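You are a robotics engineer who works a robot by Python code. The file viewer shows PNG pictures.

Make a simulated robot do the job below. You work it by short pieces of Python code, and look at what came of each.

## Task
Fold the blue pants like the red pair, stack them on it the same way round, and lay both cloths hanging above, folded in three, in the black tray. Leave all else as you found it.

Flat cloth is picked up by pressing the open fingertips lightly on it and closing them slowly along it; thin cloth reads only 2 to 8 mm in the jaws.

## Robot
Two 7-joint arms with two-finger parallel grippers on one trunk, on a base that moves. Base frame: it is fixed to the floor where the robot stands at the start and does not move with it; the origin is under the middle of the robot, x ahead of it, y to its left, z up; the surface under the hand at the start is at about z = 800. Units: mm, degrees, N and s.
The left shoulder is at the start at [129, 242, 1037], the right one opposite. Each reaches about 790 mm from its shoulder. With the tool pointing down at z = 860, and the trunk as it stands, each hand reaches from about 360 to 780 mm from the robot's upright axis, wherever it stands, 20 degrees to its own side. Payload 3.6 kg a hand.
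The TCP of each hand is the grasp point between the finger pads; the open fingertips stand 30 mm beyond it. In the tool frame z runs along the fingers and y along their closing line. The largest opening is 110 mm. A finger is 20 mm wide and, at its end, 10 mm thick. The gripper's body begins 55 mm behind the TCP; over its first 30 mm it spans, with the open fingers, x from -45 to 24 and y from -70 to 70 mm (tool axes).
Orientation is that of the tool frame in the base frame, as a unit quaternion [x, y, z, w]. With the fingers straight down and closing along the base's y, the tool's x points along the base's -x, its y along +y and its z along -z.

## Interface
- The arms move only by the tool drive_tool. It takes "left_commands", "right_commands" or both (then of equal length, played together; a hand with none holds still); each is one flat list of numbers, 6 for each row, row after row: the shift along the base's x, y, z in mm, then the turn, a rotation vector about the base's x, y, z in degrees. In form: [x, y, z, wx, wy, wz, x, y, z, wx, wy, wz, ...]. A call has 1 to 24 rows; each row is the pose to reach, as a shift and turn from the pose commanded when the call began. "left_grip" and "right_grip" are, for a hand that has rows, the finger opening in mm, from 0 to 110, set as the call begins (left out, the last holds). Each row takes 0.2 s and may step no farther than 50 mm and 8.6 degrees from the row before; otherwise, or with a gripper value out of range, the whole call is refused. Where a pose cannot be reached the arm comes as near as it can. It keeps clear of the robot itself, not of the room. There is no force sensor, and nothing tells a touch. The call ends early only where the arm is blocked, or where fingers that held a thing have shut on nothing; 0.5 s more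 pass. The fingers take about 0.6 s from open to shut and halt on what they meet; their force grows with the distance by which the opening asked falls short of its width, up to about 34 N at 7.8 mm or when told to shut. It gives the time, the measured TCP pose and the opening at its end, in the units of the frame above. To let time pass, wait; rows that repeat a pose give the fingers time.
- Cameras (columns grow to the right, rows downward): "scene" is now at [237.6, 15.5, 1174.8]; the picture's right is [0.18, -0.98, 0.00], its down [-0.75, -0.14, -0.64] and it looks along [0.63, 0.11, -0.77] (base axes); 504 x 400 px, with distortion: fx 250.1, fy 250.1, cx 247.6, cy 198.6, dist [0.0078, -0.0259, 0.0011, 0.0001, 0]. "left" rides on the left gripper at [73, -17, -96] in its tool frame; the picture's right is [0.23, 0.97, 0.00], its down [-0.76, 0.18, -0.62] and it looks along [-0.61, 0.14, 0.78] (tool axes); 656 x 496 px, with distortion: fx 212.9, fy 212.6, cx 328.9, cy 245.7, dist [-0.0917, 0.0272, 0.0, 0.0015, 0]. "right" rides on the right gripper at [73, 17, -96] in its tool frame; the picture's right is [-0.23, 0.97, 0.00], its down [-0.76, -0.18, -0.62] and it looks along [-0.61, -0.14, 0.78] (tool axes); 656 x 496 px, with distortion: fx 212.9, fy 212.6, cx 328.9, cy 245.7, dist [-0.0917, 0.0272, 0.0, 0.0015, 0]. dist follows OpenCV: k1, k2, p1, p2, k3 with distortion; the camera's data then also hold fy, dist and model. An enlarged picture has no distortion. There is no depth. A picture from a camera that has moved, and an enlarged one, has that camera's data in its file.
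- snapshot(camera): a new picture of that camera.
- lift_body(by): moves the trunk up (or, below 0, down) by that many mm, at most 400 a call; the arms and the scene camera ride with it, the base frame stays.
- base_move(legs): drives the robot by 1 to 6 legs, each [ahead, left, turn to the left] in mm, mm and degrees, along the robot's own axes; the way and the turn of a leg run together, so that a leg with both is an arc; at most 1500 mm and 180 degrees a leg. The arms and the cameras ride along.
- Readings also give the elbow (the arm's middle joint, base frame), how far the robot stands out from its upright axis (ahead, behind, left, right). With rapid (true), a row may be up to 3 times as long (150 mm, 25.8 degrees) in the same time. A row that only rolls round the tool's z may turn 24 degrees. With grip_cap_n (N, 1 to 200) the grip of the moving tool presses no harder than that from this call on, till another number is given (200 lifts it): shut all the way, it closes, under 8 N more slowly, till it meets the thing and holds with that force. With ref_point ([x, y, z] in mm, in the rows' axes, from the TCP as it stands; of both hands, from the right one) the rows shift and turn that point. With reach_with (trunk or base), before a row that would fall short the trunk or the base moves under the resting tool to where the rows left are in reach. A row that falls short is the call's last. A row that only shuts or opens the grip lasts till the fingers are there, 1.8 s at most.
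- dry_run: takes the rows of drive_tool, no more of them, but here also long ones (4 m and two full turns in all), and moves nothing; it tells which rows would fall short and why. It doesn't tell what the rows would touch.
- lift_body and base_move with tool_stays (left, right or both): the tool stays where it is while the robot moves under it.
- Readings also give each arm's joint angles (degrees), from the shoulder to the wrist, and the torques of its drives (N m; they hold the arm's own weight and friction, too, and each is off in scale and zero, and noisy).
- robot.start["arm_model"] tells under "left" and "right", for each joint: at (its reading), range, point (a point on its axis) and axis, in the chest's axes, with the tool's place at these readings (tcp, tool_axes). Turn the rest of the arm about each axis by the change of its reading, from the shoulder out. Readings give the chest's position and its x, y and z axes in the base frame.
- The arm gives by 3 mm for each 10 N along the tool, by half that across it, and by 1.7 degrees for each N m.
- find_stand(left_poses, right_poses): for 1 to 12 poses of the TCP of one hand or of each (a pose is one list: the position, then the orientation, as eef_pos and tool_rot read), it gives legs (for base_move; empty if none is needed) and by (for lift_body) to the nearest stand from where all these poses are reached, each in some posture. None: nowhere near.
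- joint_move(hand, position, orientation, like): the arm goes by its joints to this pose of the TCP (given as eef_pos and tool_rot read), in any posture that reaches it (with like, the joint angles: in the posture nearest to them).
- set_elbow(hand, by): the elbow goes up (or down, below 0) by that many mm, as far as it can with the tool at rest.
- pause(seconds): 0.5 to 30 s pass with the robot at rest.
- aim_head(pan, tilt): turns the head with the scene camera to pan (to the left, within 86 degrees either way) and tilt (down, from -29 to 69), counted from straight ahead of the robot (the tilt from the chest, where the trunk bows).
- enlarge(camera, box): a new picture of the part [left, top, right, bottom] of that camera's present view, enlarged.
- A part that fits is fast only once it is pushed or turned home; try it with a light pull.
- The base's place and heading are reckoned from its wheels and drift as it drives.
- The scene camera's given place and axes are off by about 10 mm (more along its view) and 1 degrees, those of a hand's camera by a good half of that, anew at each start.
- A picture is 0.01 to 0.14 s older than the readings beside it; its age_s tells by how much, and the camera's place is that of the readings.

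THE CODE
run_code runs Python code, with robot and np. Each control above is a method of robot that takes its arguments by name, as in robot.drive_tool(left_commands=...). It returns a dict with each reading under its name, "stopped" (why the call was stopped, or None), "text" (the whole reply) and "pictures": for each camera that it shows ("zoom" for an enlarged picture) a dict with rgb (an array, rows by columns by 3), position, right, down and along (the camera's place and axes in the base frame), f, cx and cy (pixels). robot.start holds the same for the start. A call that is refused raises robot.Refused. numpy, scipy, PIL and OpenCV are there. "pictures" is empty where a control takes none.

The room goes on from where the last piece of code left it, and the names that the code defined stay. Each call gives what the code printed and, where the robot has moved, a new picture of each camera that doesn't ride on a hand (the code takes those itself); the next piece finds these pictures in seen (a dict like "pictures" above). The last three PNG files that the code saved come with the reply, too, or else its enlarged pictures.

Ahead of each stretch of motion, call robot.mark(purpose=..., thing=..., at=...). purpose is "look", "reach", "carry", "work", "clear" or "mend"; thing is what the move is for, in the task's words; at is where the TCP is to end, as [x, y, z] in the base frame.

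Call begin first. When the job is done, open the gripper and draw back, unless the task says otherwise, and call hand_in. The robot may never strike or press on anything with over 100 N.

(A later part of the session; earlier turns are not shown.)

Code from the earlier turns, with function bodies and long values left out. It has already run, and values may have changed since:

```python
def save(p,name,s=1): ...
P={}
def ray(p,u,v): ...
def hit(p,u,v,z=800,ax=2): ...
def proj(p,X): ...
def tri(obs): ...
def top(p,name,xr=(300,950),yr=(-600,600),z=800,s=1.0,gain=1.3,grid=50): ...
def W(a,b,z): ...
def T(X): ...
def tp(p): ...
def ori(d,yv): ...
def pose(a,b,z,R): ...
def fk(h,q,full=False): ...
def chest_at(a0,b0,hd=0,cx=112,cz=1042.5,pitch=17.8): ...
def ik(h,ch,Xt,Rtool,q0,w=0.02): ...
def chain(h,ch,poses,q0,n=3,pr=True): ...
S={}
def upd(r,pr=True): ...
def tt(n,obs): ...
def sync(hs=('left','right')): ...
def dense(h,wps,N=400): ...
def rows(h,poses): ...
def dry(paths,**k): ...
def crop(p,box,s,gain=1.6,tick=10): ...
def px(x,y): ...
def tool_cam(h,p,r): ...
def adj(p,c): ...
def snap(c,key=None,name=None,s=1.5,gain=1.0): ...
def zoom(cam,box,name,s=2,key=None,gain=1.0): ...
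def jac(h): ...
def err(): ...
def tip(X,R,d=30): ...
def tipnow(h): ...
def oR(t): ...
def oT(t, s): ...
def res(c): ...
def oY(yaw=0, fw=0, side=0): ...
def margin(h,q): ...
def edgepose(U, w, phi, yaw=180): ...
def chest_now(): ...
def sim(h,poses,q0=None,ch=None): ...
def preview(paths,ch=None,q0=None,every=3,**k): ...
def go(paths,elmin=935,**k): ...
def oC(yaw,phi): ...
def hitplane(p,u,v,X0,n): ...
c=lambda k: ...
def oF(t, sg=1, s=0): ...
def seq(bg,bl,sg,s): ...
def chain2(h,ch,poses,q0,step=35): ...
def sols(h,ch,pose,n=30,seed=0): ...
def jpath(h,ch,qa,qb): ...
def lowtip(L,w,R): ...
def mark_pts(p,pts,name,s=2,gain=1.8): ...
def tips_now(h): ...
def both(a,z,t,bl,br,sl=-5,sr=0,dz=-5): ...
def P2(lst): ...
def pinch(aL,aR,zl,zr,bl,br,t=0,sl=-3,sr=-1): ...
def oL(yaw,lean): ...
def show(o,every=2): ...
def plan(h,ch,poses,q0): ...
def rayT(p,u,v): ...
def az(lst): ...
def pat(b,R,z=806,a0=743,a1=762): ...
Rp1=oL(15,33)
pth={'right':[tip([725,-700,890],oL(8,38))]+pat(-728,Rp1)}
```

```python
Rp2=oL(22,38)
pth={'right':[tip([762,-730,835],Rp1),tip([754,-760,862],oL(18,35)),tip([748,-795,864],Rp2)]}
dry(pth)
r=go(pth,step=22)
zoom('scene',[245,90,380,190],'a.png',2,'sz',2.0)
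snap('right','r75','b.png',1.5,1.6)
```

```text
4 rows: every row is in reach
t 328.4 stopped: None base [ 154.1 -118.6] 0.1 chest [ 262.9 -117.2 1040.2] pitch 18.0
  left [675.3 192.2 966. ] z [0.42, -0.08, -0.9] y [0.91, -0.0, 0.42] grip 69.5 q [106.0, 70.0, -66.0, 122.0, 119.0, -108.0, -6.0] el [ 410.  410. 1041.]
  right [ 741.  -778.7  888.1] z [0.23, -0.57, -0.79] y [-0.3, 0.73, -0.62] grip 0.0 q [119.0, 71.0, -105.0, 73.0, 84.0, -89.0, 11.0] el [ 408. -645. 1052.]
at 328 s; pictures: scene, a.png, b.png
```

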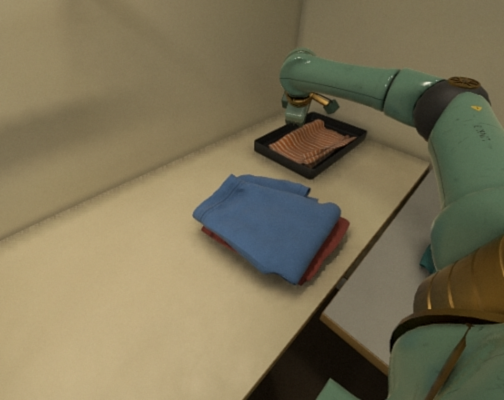

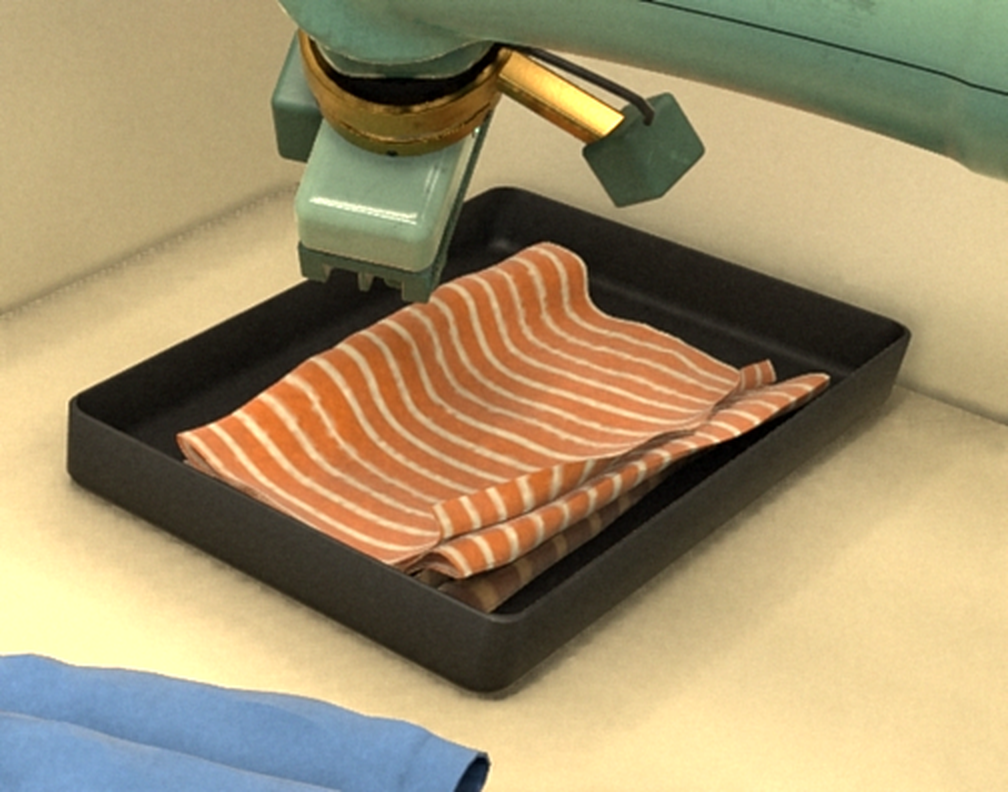

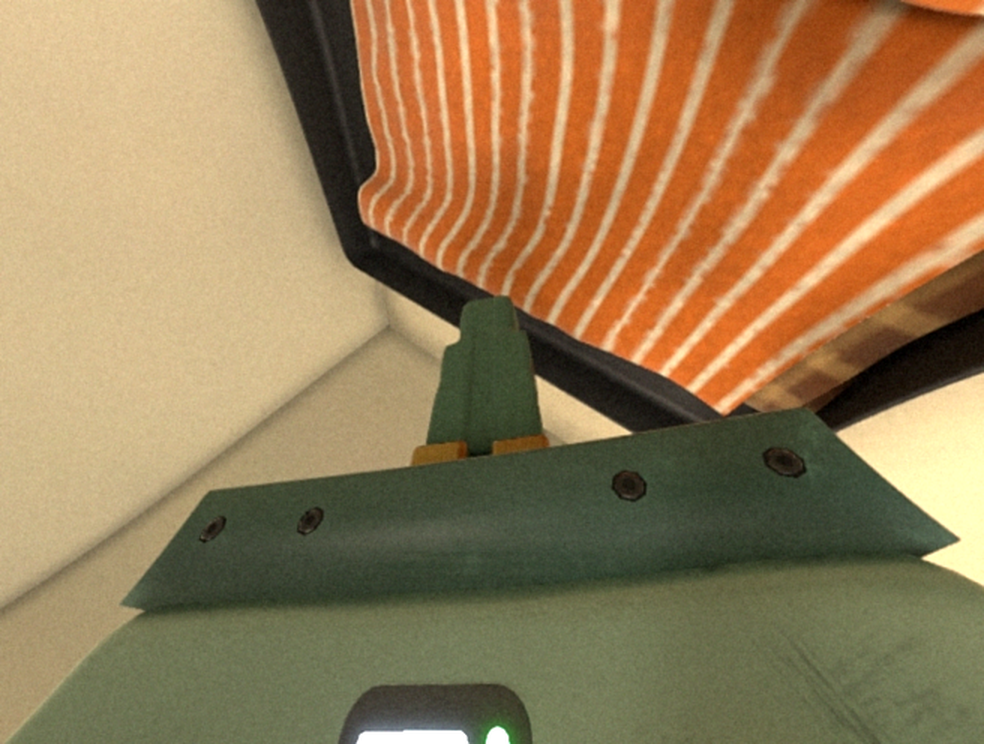

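```python
Rp3=oL(30,39);Rp4=oL(38,43)
p2=pat(-792,Rp2,806.5,748,765)[1:]
p3=[tip([765,-794,835],Rp2),tip([755,-820,860],oL(26,38))]+pat(-848,Rp3,806.5,749,766)
p4=[tip([766,-850,835],Rp3),tip([756,-875,860],oL(34,41))]+pat(-900,Rp4,807.2,750,767)
dry({'right':p2+p3+p4})
r=go({'right':p2},step=18,pr=False); err()
r=go({'right':p3},step=22,pr=False); err()
zoom('scene',[245,90,380,190],'c.png',2,'sz',2.0)
r=go({'right':p4},step=22); err()
zoom('scene',[245,90,380,190],'a.png',2,'sz',2.0)
snap('right','r76','b.png',1.5,1.6)
```

```text
11 rows: every row is in reach
left meas-cmd [-0.9  0.1  0.8] tq [9.06, -0.34, 6.24, -1.6, -0.31, 0.1, -0.03] Jz [0.39, 0.0, 0.35, -0.04, -0.05, 0.02, -0.0]
right meas-cmd [0.6 0.1 1.6] tq [10.14, -3.05, 6.55, -1.3, -0.15, 0.12, -0.12] Jz [0.48, -0.04, 0.27, -0.08, -0.11, -0.02, 0.0]
left meas-cmd [-0.9  0.3  0.7] tq [9.04, -0.9, 6.22, -1.64, -0.28, 0.13, -0.02] Jz [0.4, 0.0, 0.35, -0.04, -0.05, 0.02, -0.0]
right meas-cmd [0.6 0.1 1.8] tq [9.57, -2.14, 5.28, -1.55, -0.11, 0.02, -0.1] Jz [0.47, -0.02, 0.26, -0.09, -0.08, 0.02, 0.0]
t 334.8 stopped: None base [ 154.1 -118.7] 0.1 chest [ 262.3 -117.1 1040.5] pitch 17.9
  left [675.2 192.3 965.8] z [0.42, -0.09, -0.9] y [0.91, -0.0, 0.42] grip 69.5 q [106.0, 70.0, -66.0, 122.0, 119.0, -108.0, -6.0] el [ 410.  410. 1041.]
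  right [ 755.2 -884.4  830. ] z [0.42, -0.54, -0.73] y [-0.45, 0.57, -0.68] grip 0.0 q [104.0, 67.0, -102.0, 42.0, 86.0, -49.0, -37.0] el [ 431. -634. 1020.]
left meas-cmd [-0.7  0.   0.4] tq [10.03, -0.64, 6.43, -1.55, -0.18, -0.02, 0.01] Jz [0.39, 0.0, 0.35, -0.04, -0.05, 0.02, -0.0]
right meas-cmd [ 0.8 -0.5  0.9] tq [10.14, -0.77, 5.1, -1.1, -0.08, 0.16, 0.01] Jz [0.47, 0.03, 0.23, -0.09, -0.06, 0.07, 0.0]
at 335 s; pictures: scene, c.png, a.png, b.png
```

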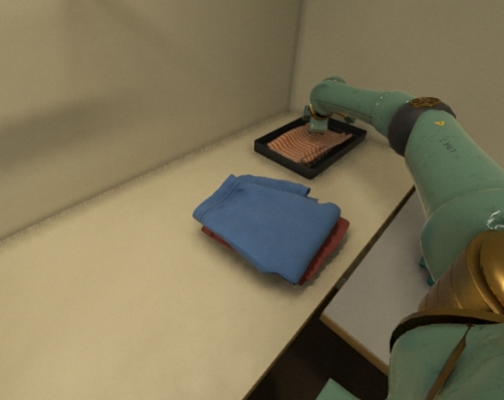

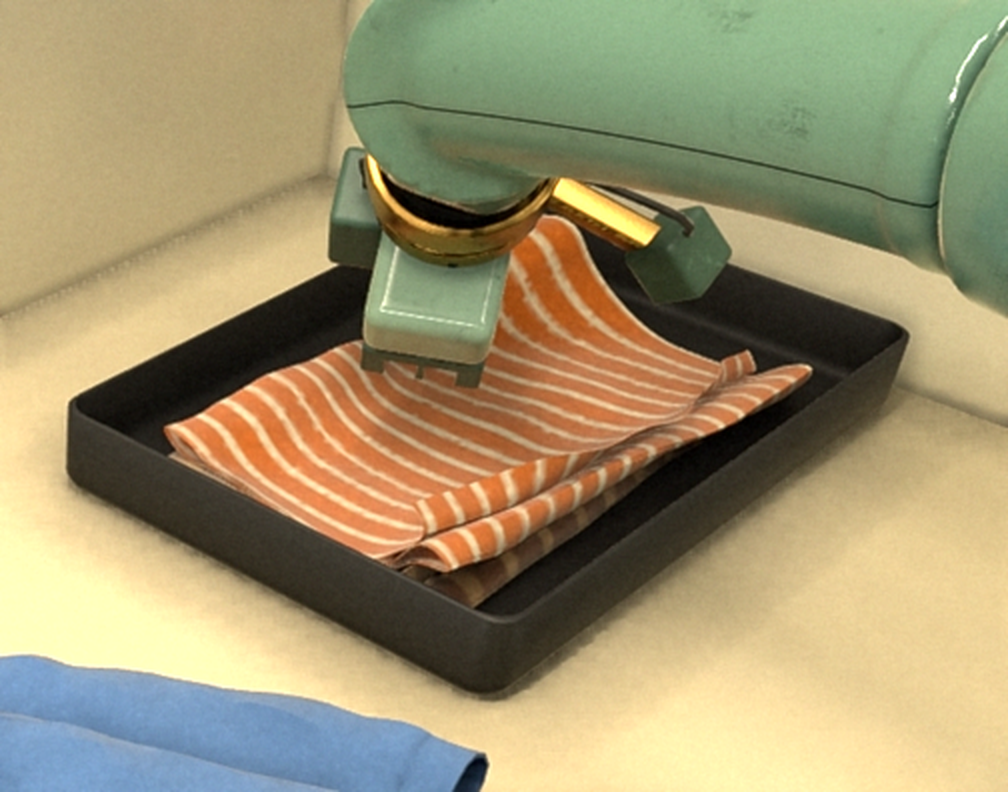

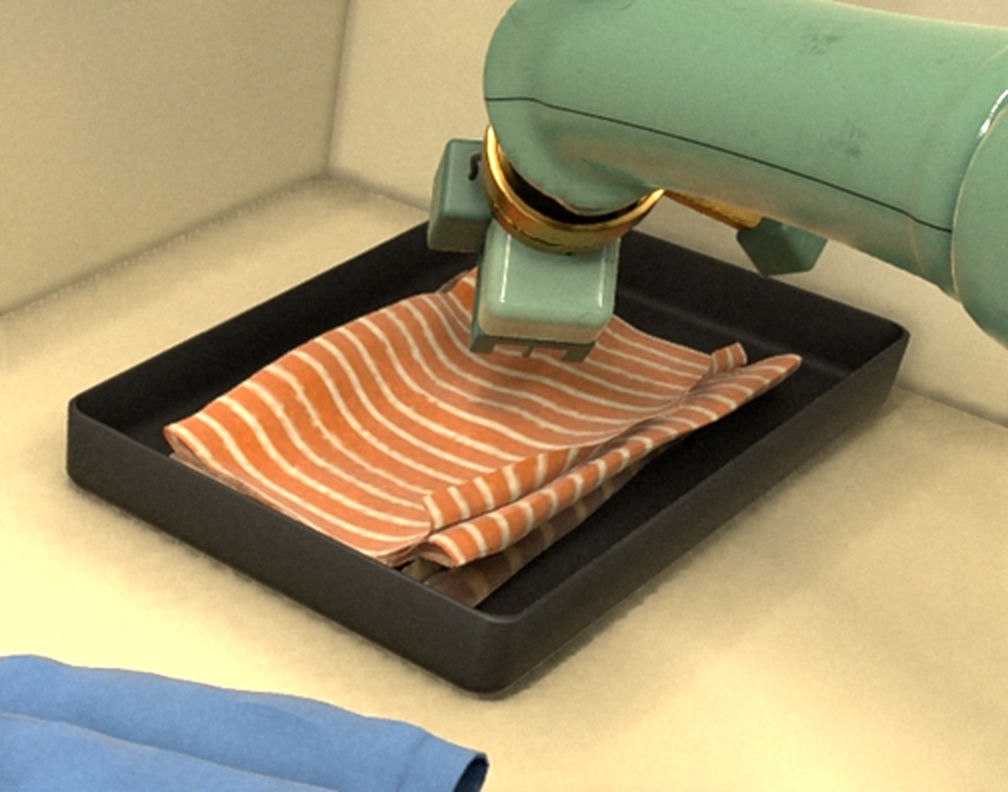

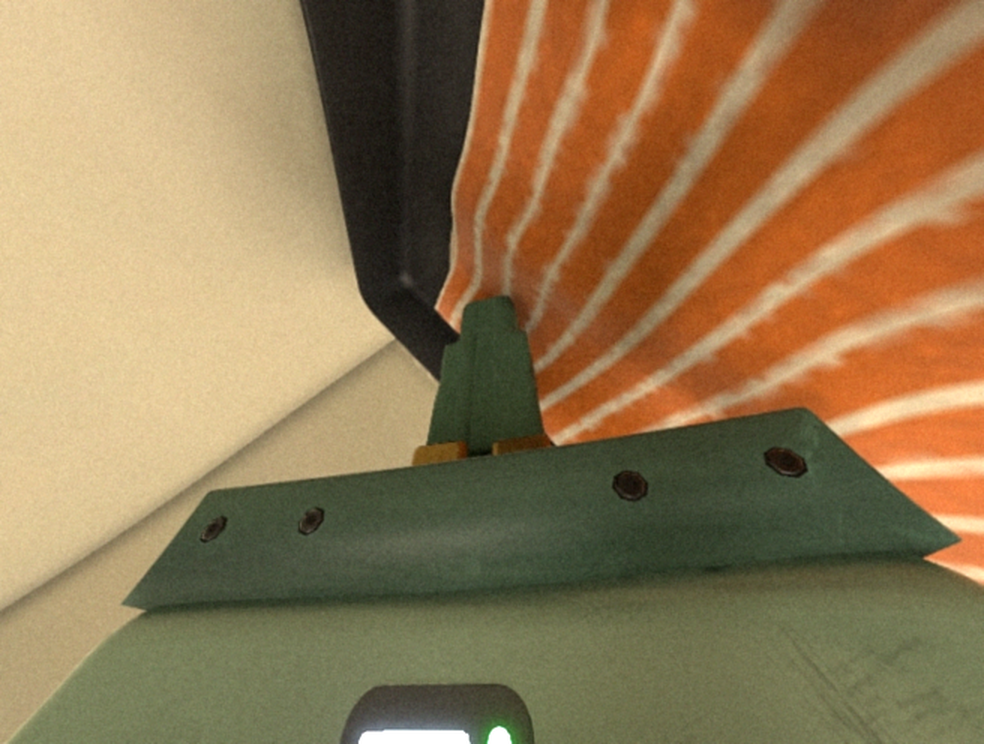

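```python
robot.mark(purpose='clear',thing='both folded cloths in the black tray',at=list(W(700,-640,950)))
pth={'right':[tip([766,-899,840],Rp4),tip([750,-850,900],oL(30,43)),tip([705,-670,925],oL(8,42))]}
dry(pth)
r=go(pth,step=30)
zoom('right',[175,0,435,270],'b.png',2,'rz',1.6)
zoom('scene',[245,90,380,190],'a.png',2,'sz',2.0)
```

```text
9 rows: every row is in reach
t 337.8 stopped: None base [ 154.1 -118.7] 0.1 chest [ 263.  -117.4 1039.4] pitch 18.0
  left [675.4 192.  966. ] z [0.42, -0.08, -0.9] y [0.91, -0.0, 0.42] grip 69.5 q [106.0, 70.0, -66.0, 122.0, 119.0, -108.0, -6.0] el [ 411.  410. 1041.]
  right [ 702.7 -650.6  947.7] z [0.1, -0.67, -0.74] y [-0.1, 0.73, -0.68] grip 0.0 q [132.0, 68.0, -111.0, 98.0, 106.0, -131.0, 63.0] el [ 417. -637. 1082.]
at 338 s; pictures: scene, b.png, a.png
```

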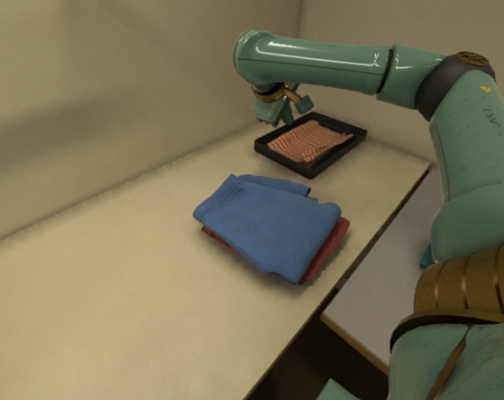

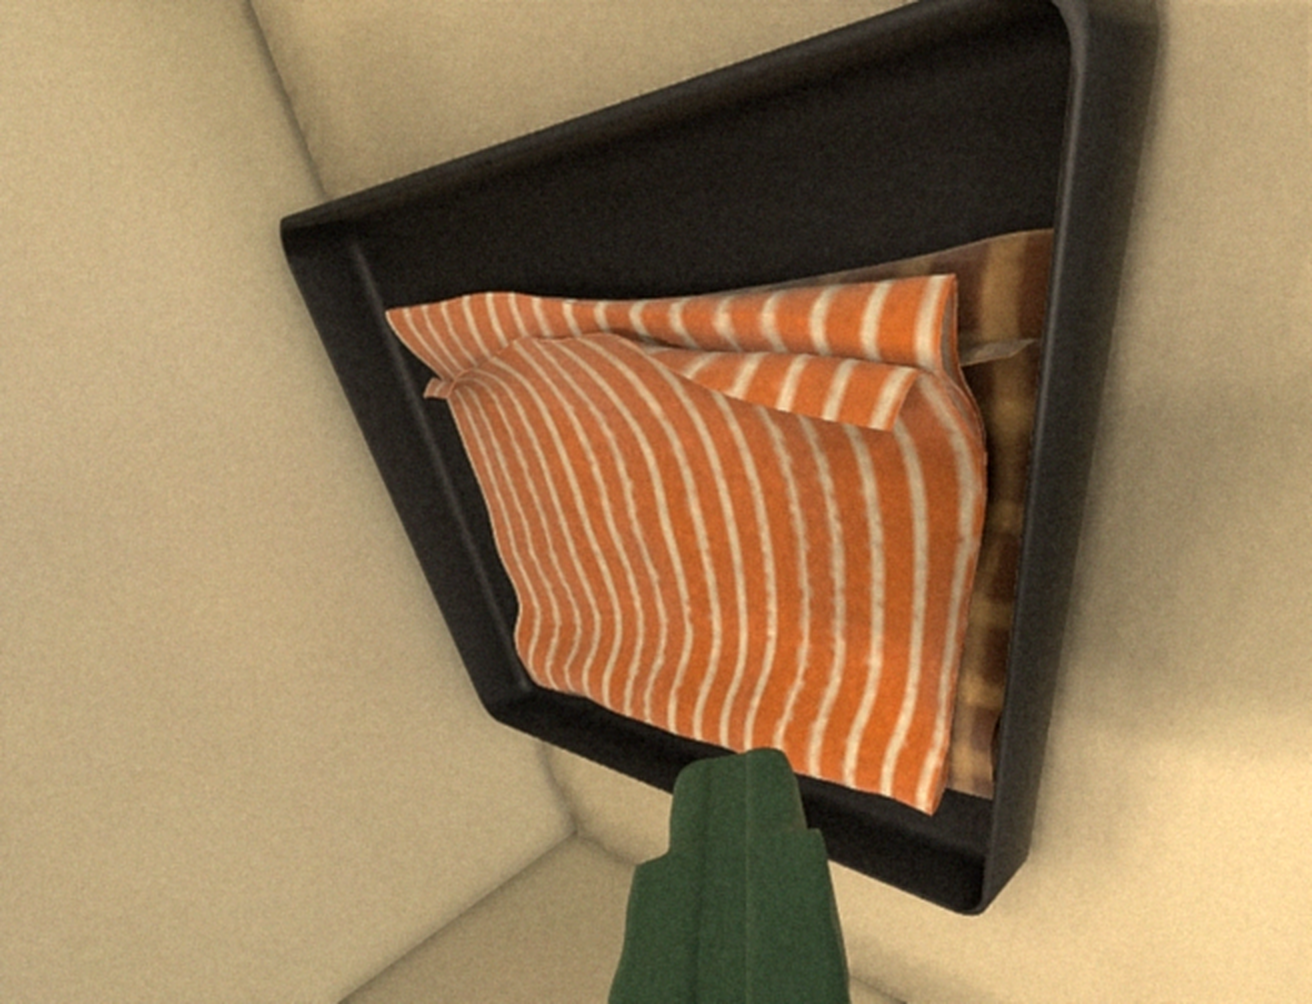

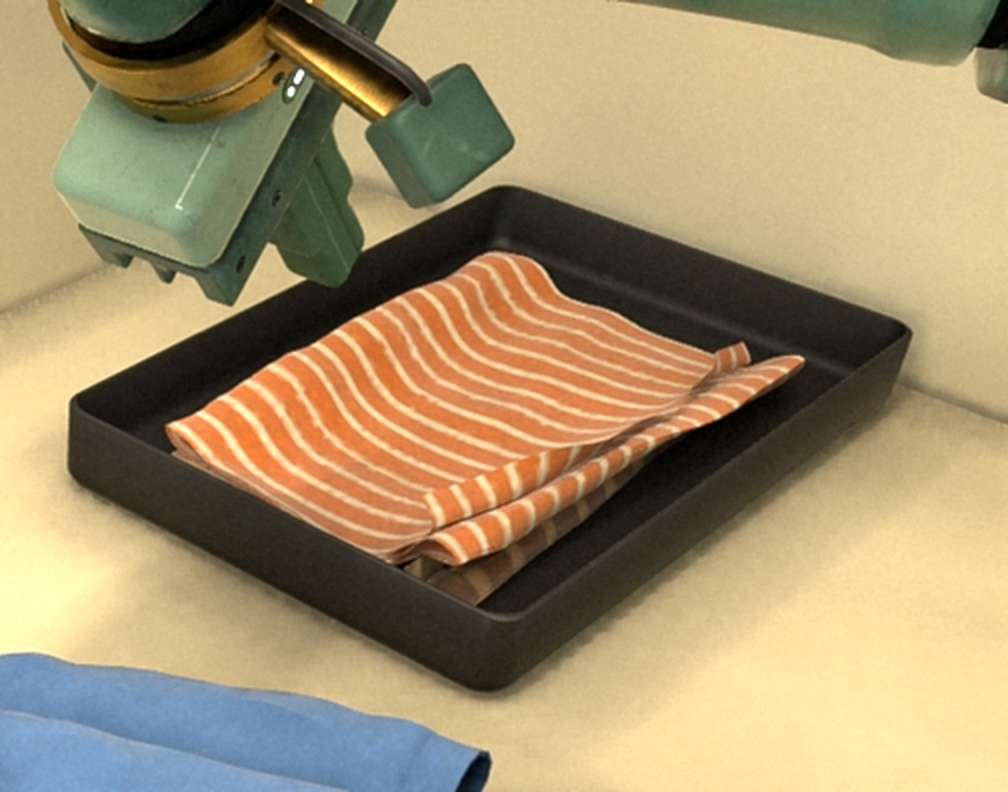

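```python
tt('near fold left',[(P['sz'],460/2,566/2),(P['rz'],955/2,277/2)])
tt('hem left',[(P['sz'],425/2,494/2),(P['rz'],895/2,430/2)])
tt('far fold left',[(P['sz'],166/2,430/2),(P['rz'],933/2,813/2)])
tt('far fold right',[(P['sz'],497/2,252/2),(P['rz'],530/2,680/2)])
tt('near fold right',[(P['sz'],804/2,359/2),(P['rz'],386/2,313/2)])
tt('hem right',[(P['sz'],745/2,342/2),(P['rz'],425/2,397/2)])
top(tp(P['rz']),'a.png',xr=(560,860),yr=(-1000,-630),z=818,s=2.6,gain=1.8,grid=25)
print(tipnow('right'),tipnow('left'),S['right_grip_width'],S['left_grip_width'])
```

```text
near fold left [ 645.3 -690.7  824.5] [1.1 1.1]
hem left [ 667.4 -693.5  842.6] [0.1 0.1]
far fold left [ 783.2 -689.2  821.4] [1.3 1.3]
far fold right [ 795.2 -933.8  815.7] [0.1 0.1]
near fold right [ 642.7 -939.3  818. ] [1.7 1.7]
hem right [ 670.7 -941.3  814. ] [0.9 0.9]
[ 705. -670.  925.] [688.5 189.7 938.3] 0.0 69.5
at 338 s; pictures: a.png
```

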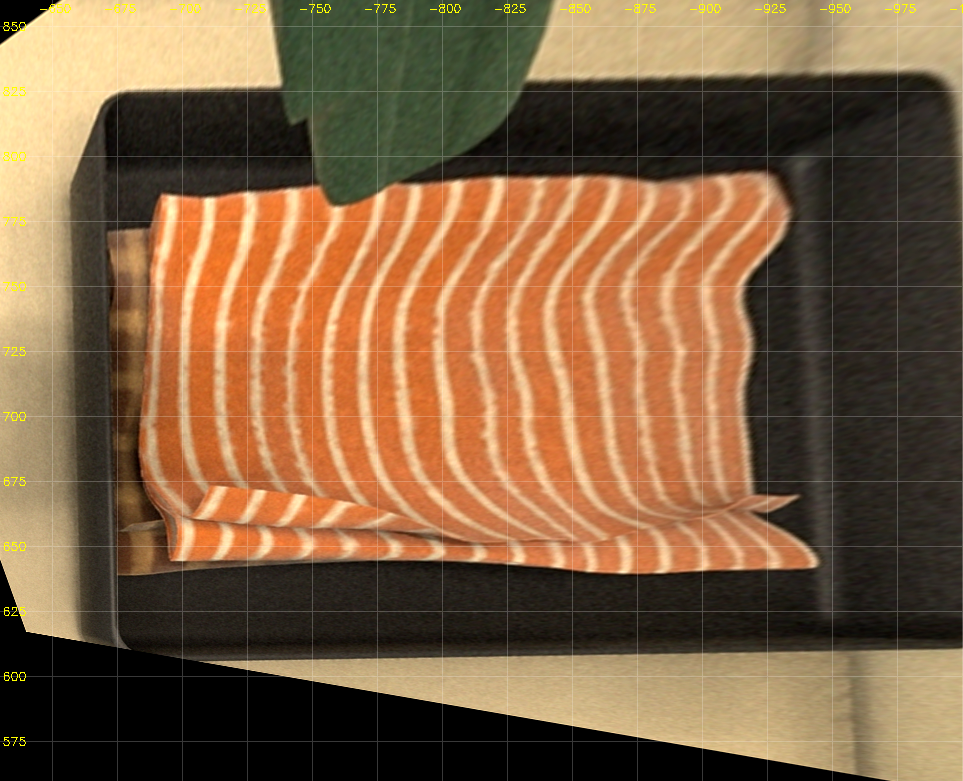

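```python
robot.mark(purpose='clear',thing='draw back from the tray and the pants',at=list(W(690,-320,1050)))
pa={'right':[tip([704,-590,975],oL(25,44)),tip([706,-460,1015],oL(58,48)),tip([710,-320,1030],oF(52,-1,0))]}
dry(pa)
r=go(pa,grip={'right':70})
snap('scene','s80','a.png',2,1.5)
zoom('scene',[180,160,370,300],'b.png',2,'stz2',1.5)
zoom('scene',[245,100,380,190],'c.png',2,'tz3',2.0)
```

```text
13 rows: every row is in reach
t 341.0 stopped: None base [ 154.1 -118.7] 0.1 chest [ 262.6 -117.2 1040.2] pitch 18.0
  left [675.3 192.1 966.1] z [0.42, -0.08, -0.9] y [0.91, -0.0, 0.42] grip 69.5 q [106.0, 70.0, -66.0, 122.0, 119.0, -108.0, -6.0] el [ 411.  410. 1041.]
  right [ 687.7 -319.9 1048.6] z [0.79, -0.01, -0.62] y [-0.62, 0.0, -0.79] grip 70.0 q [132.0, 55.0, -87.0, 134.0, 98.0, -106.0, 23.0] el [ 467. -596. 1120.]
at 341 s; pictures: scene, a.png, b.png, c.png
```

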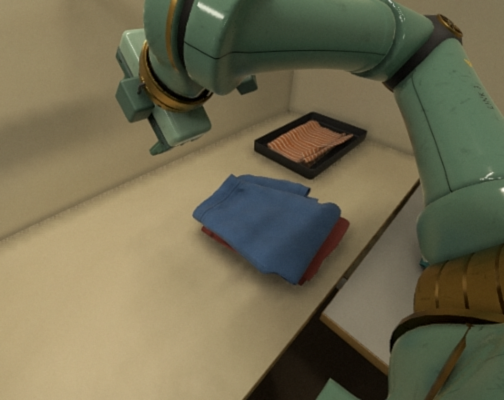

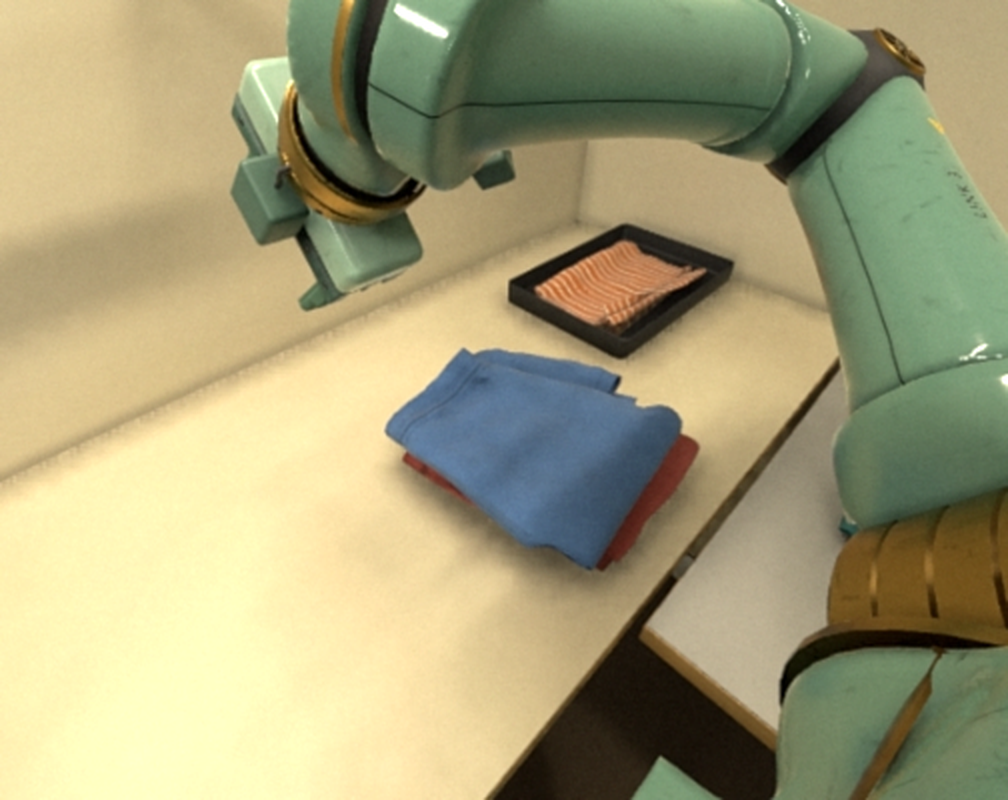

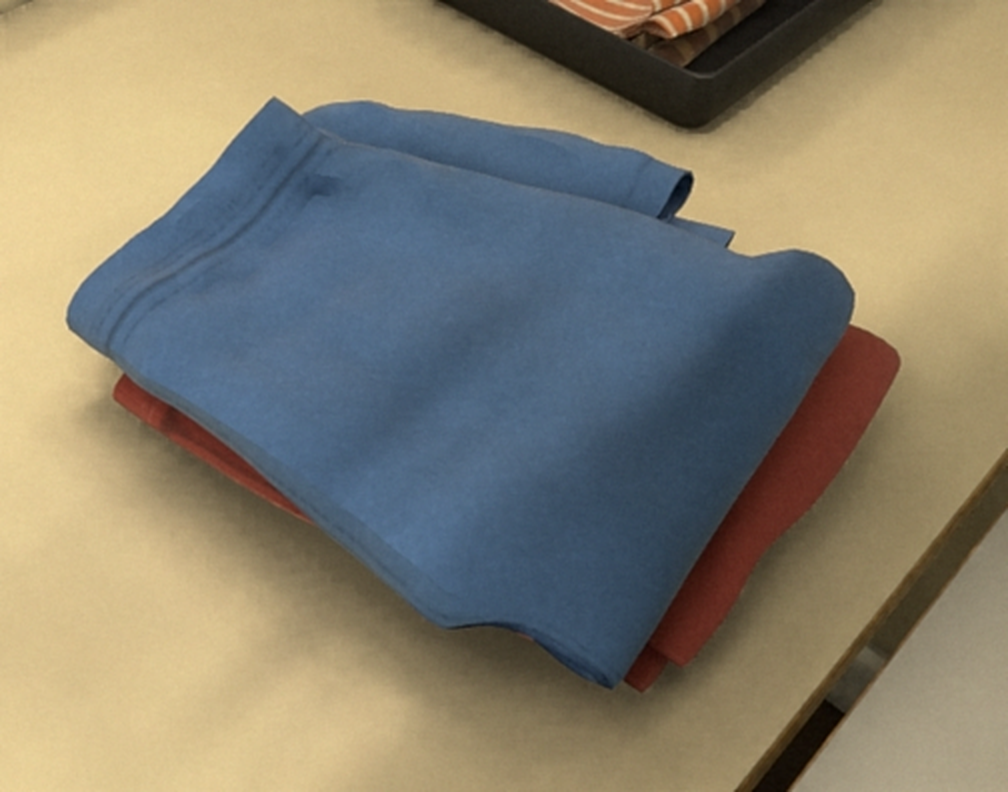

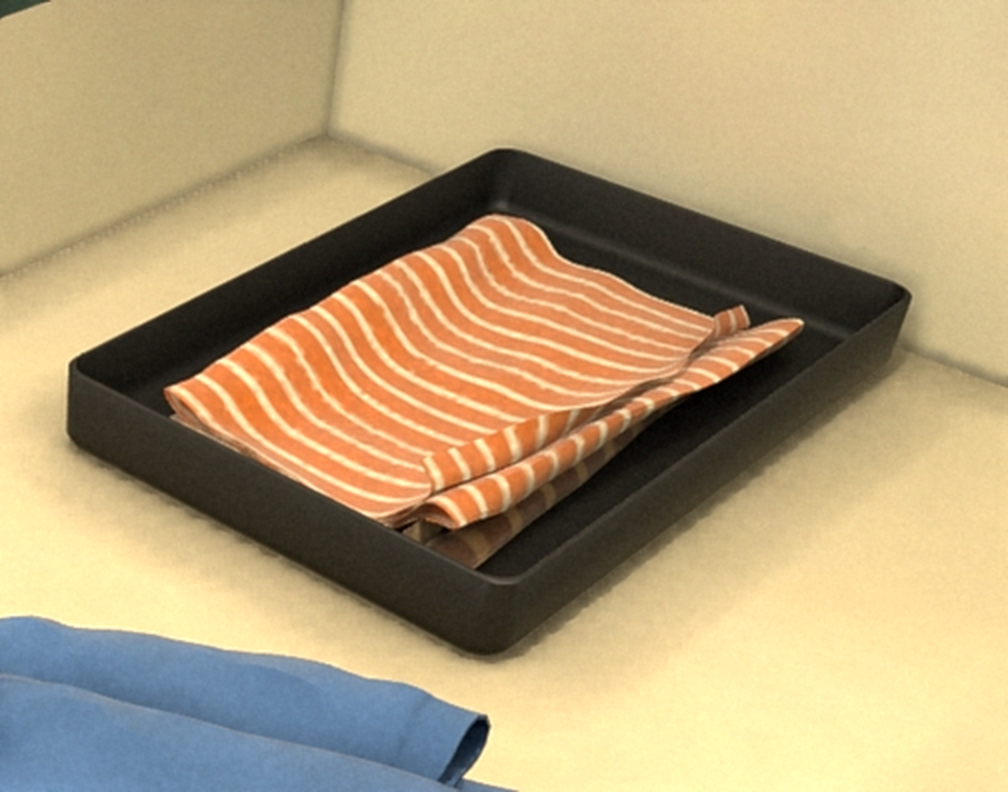

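Request:
hand_in()

```text
Handed in.
```

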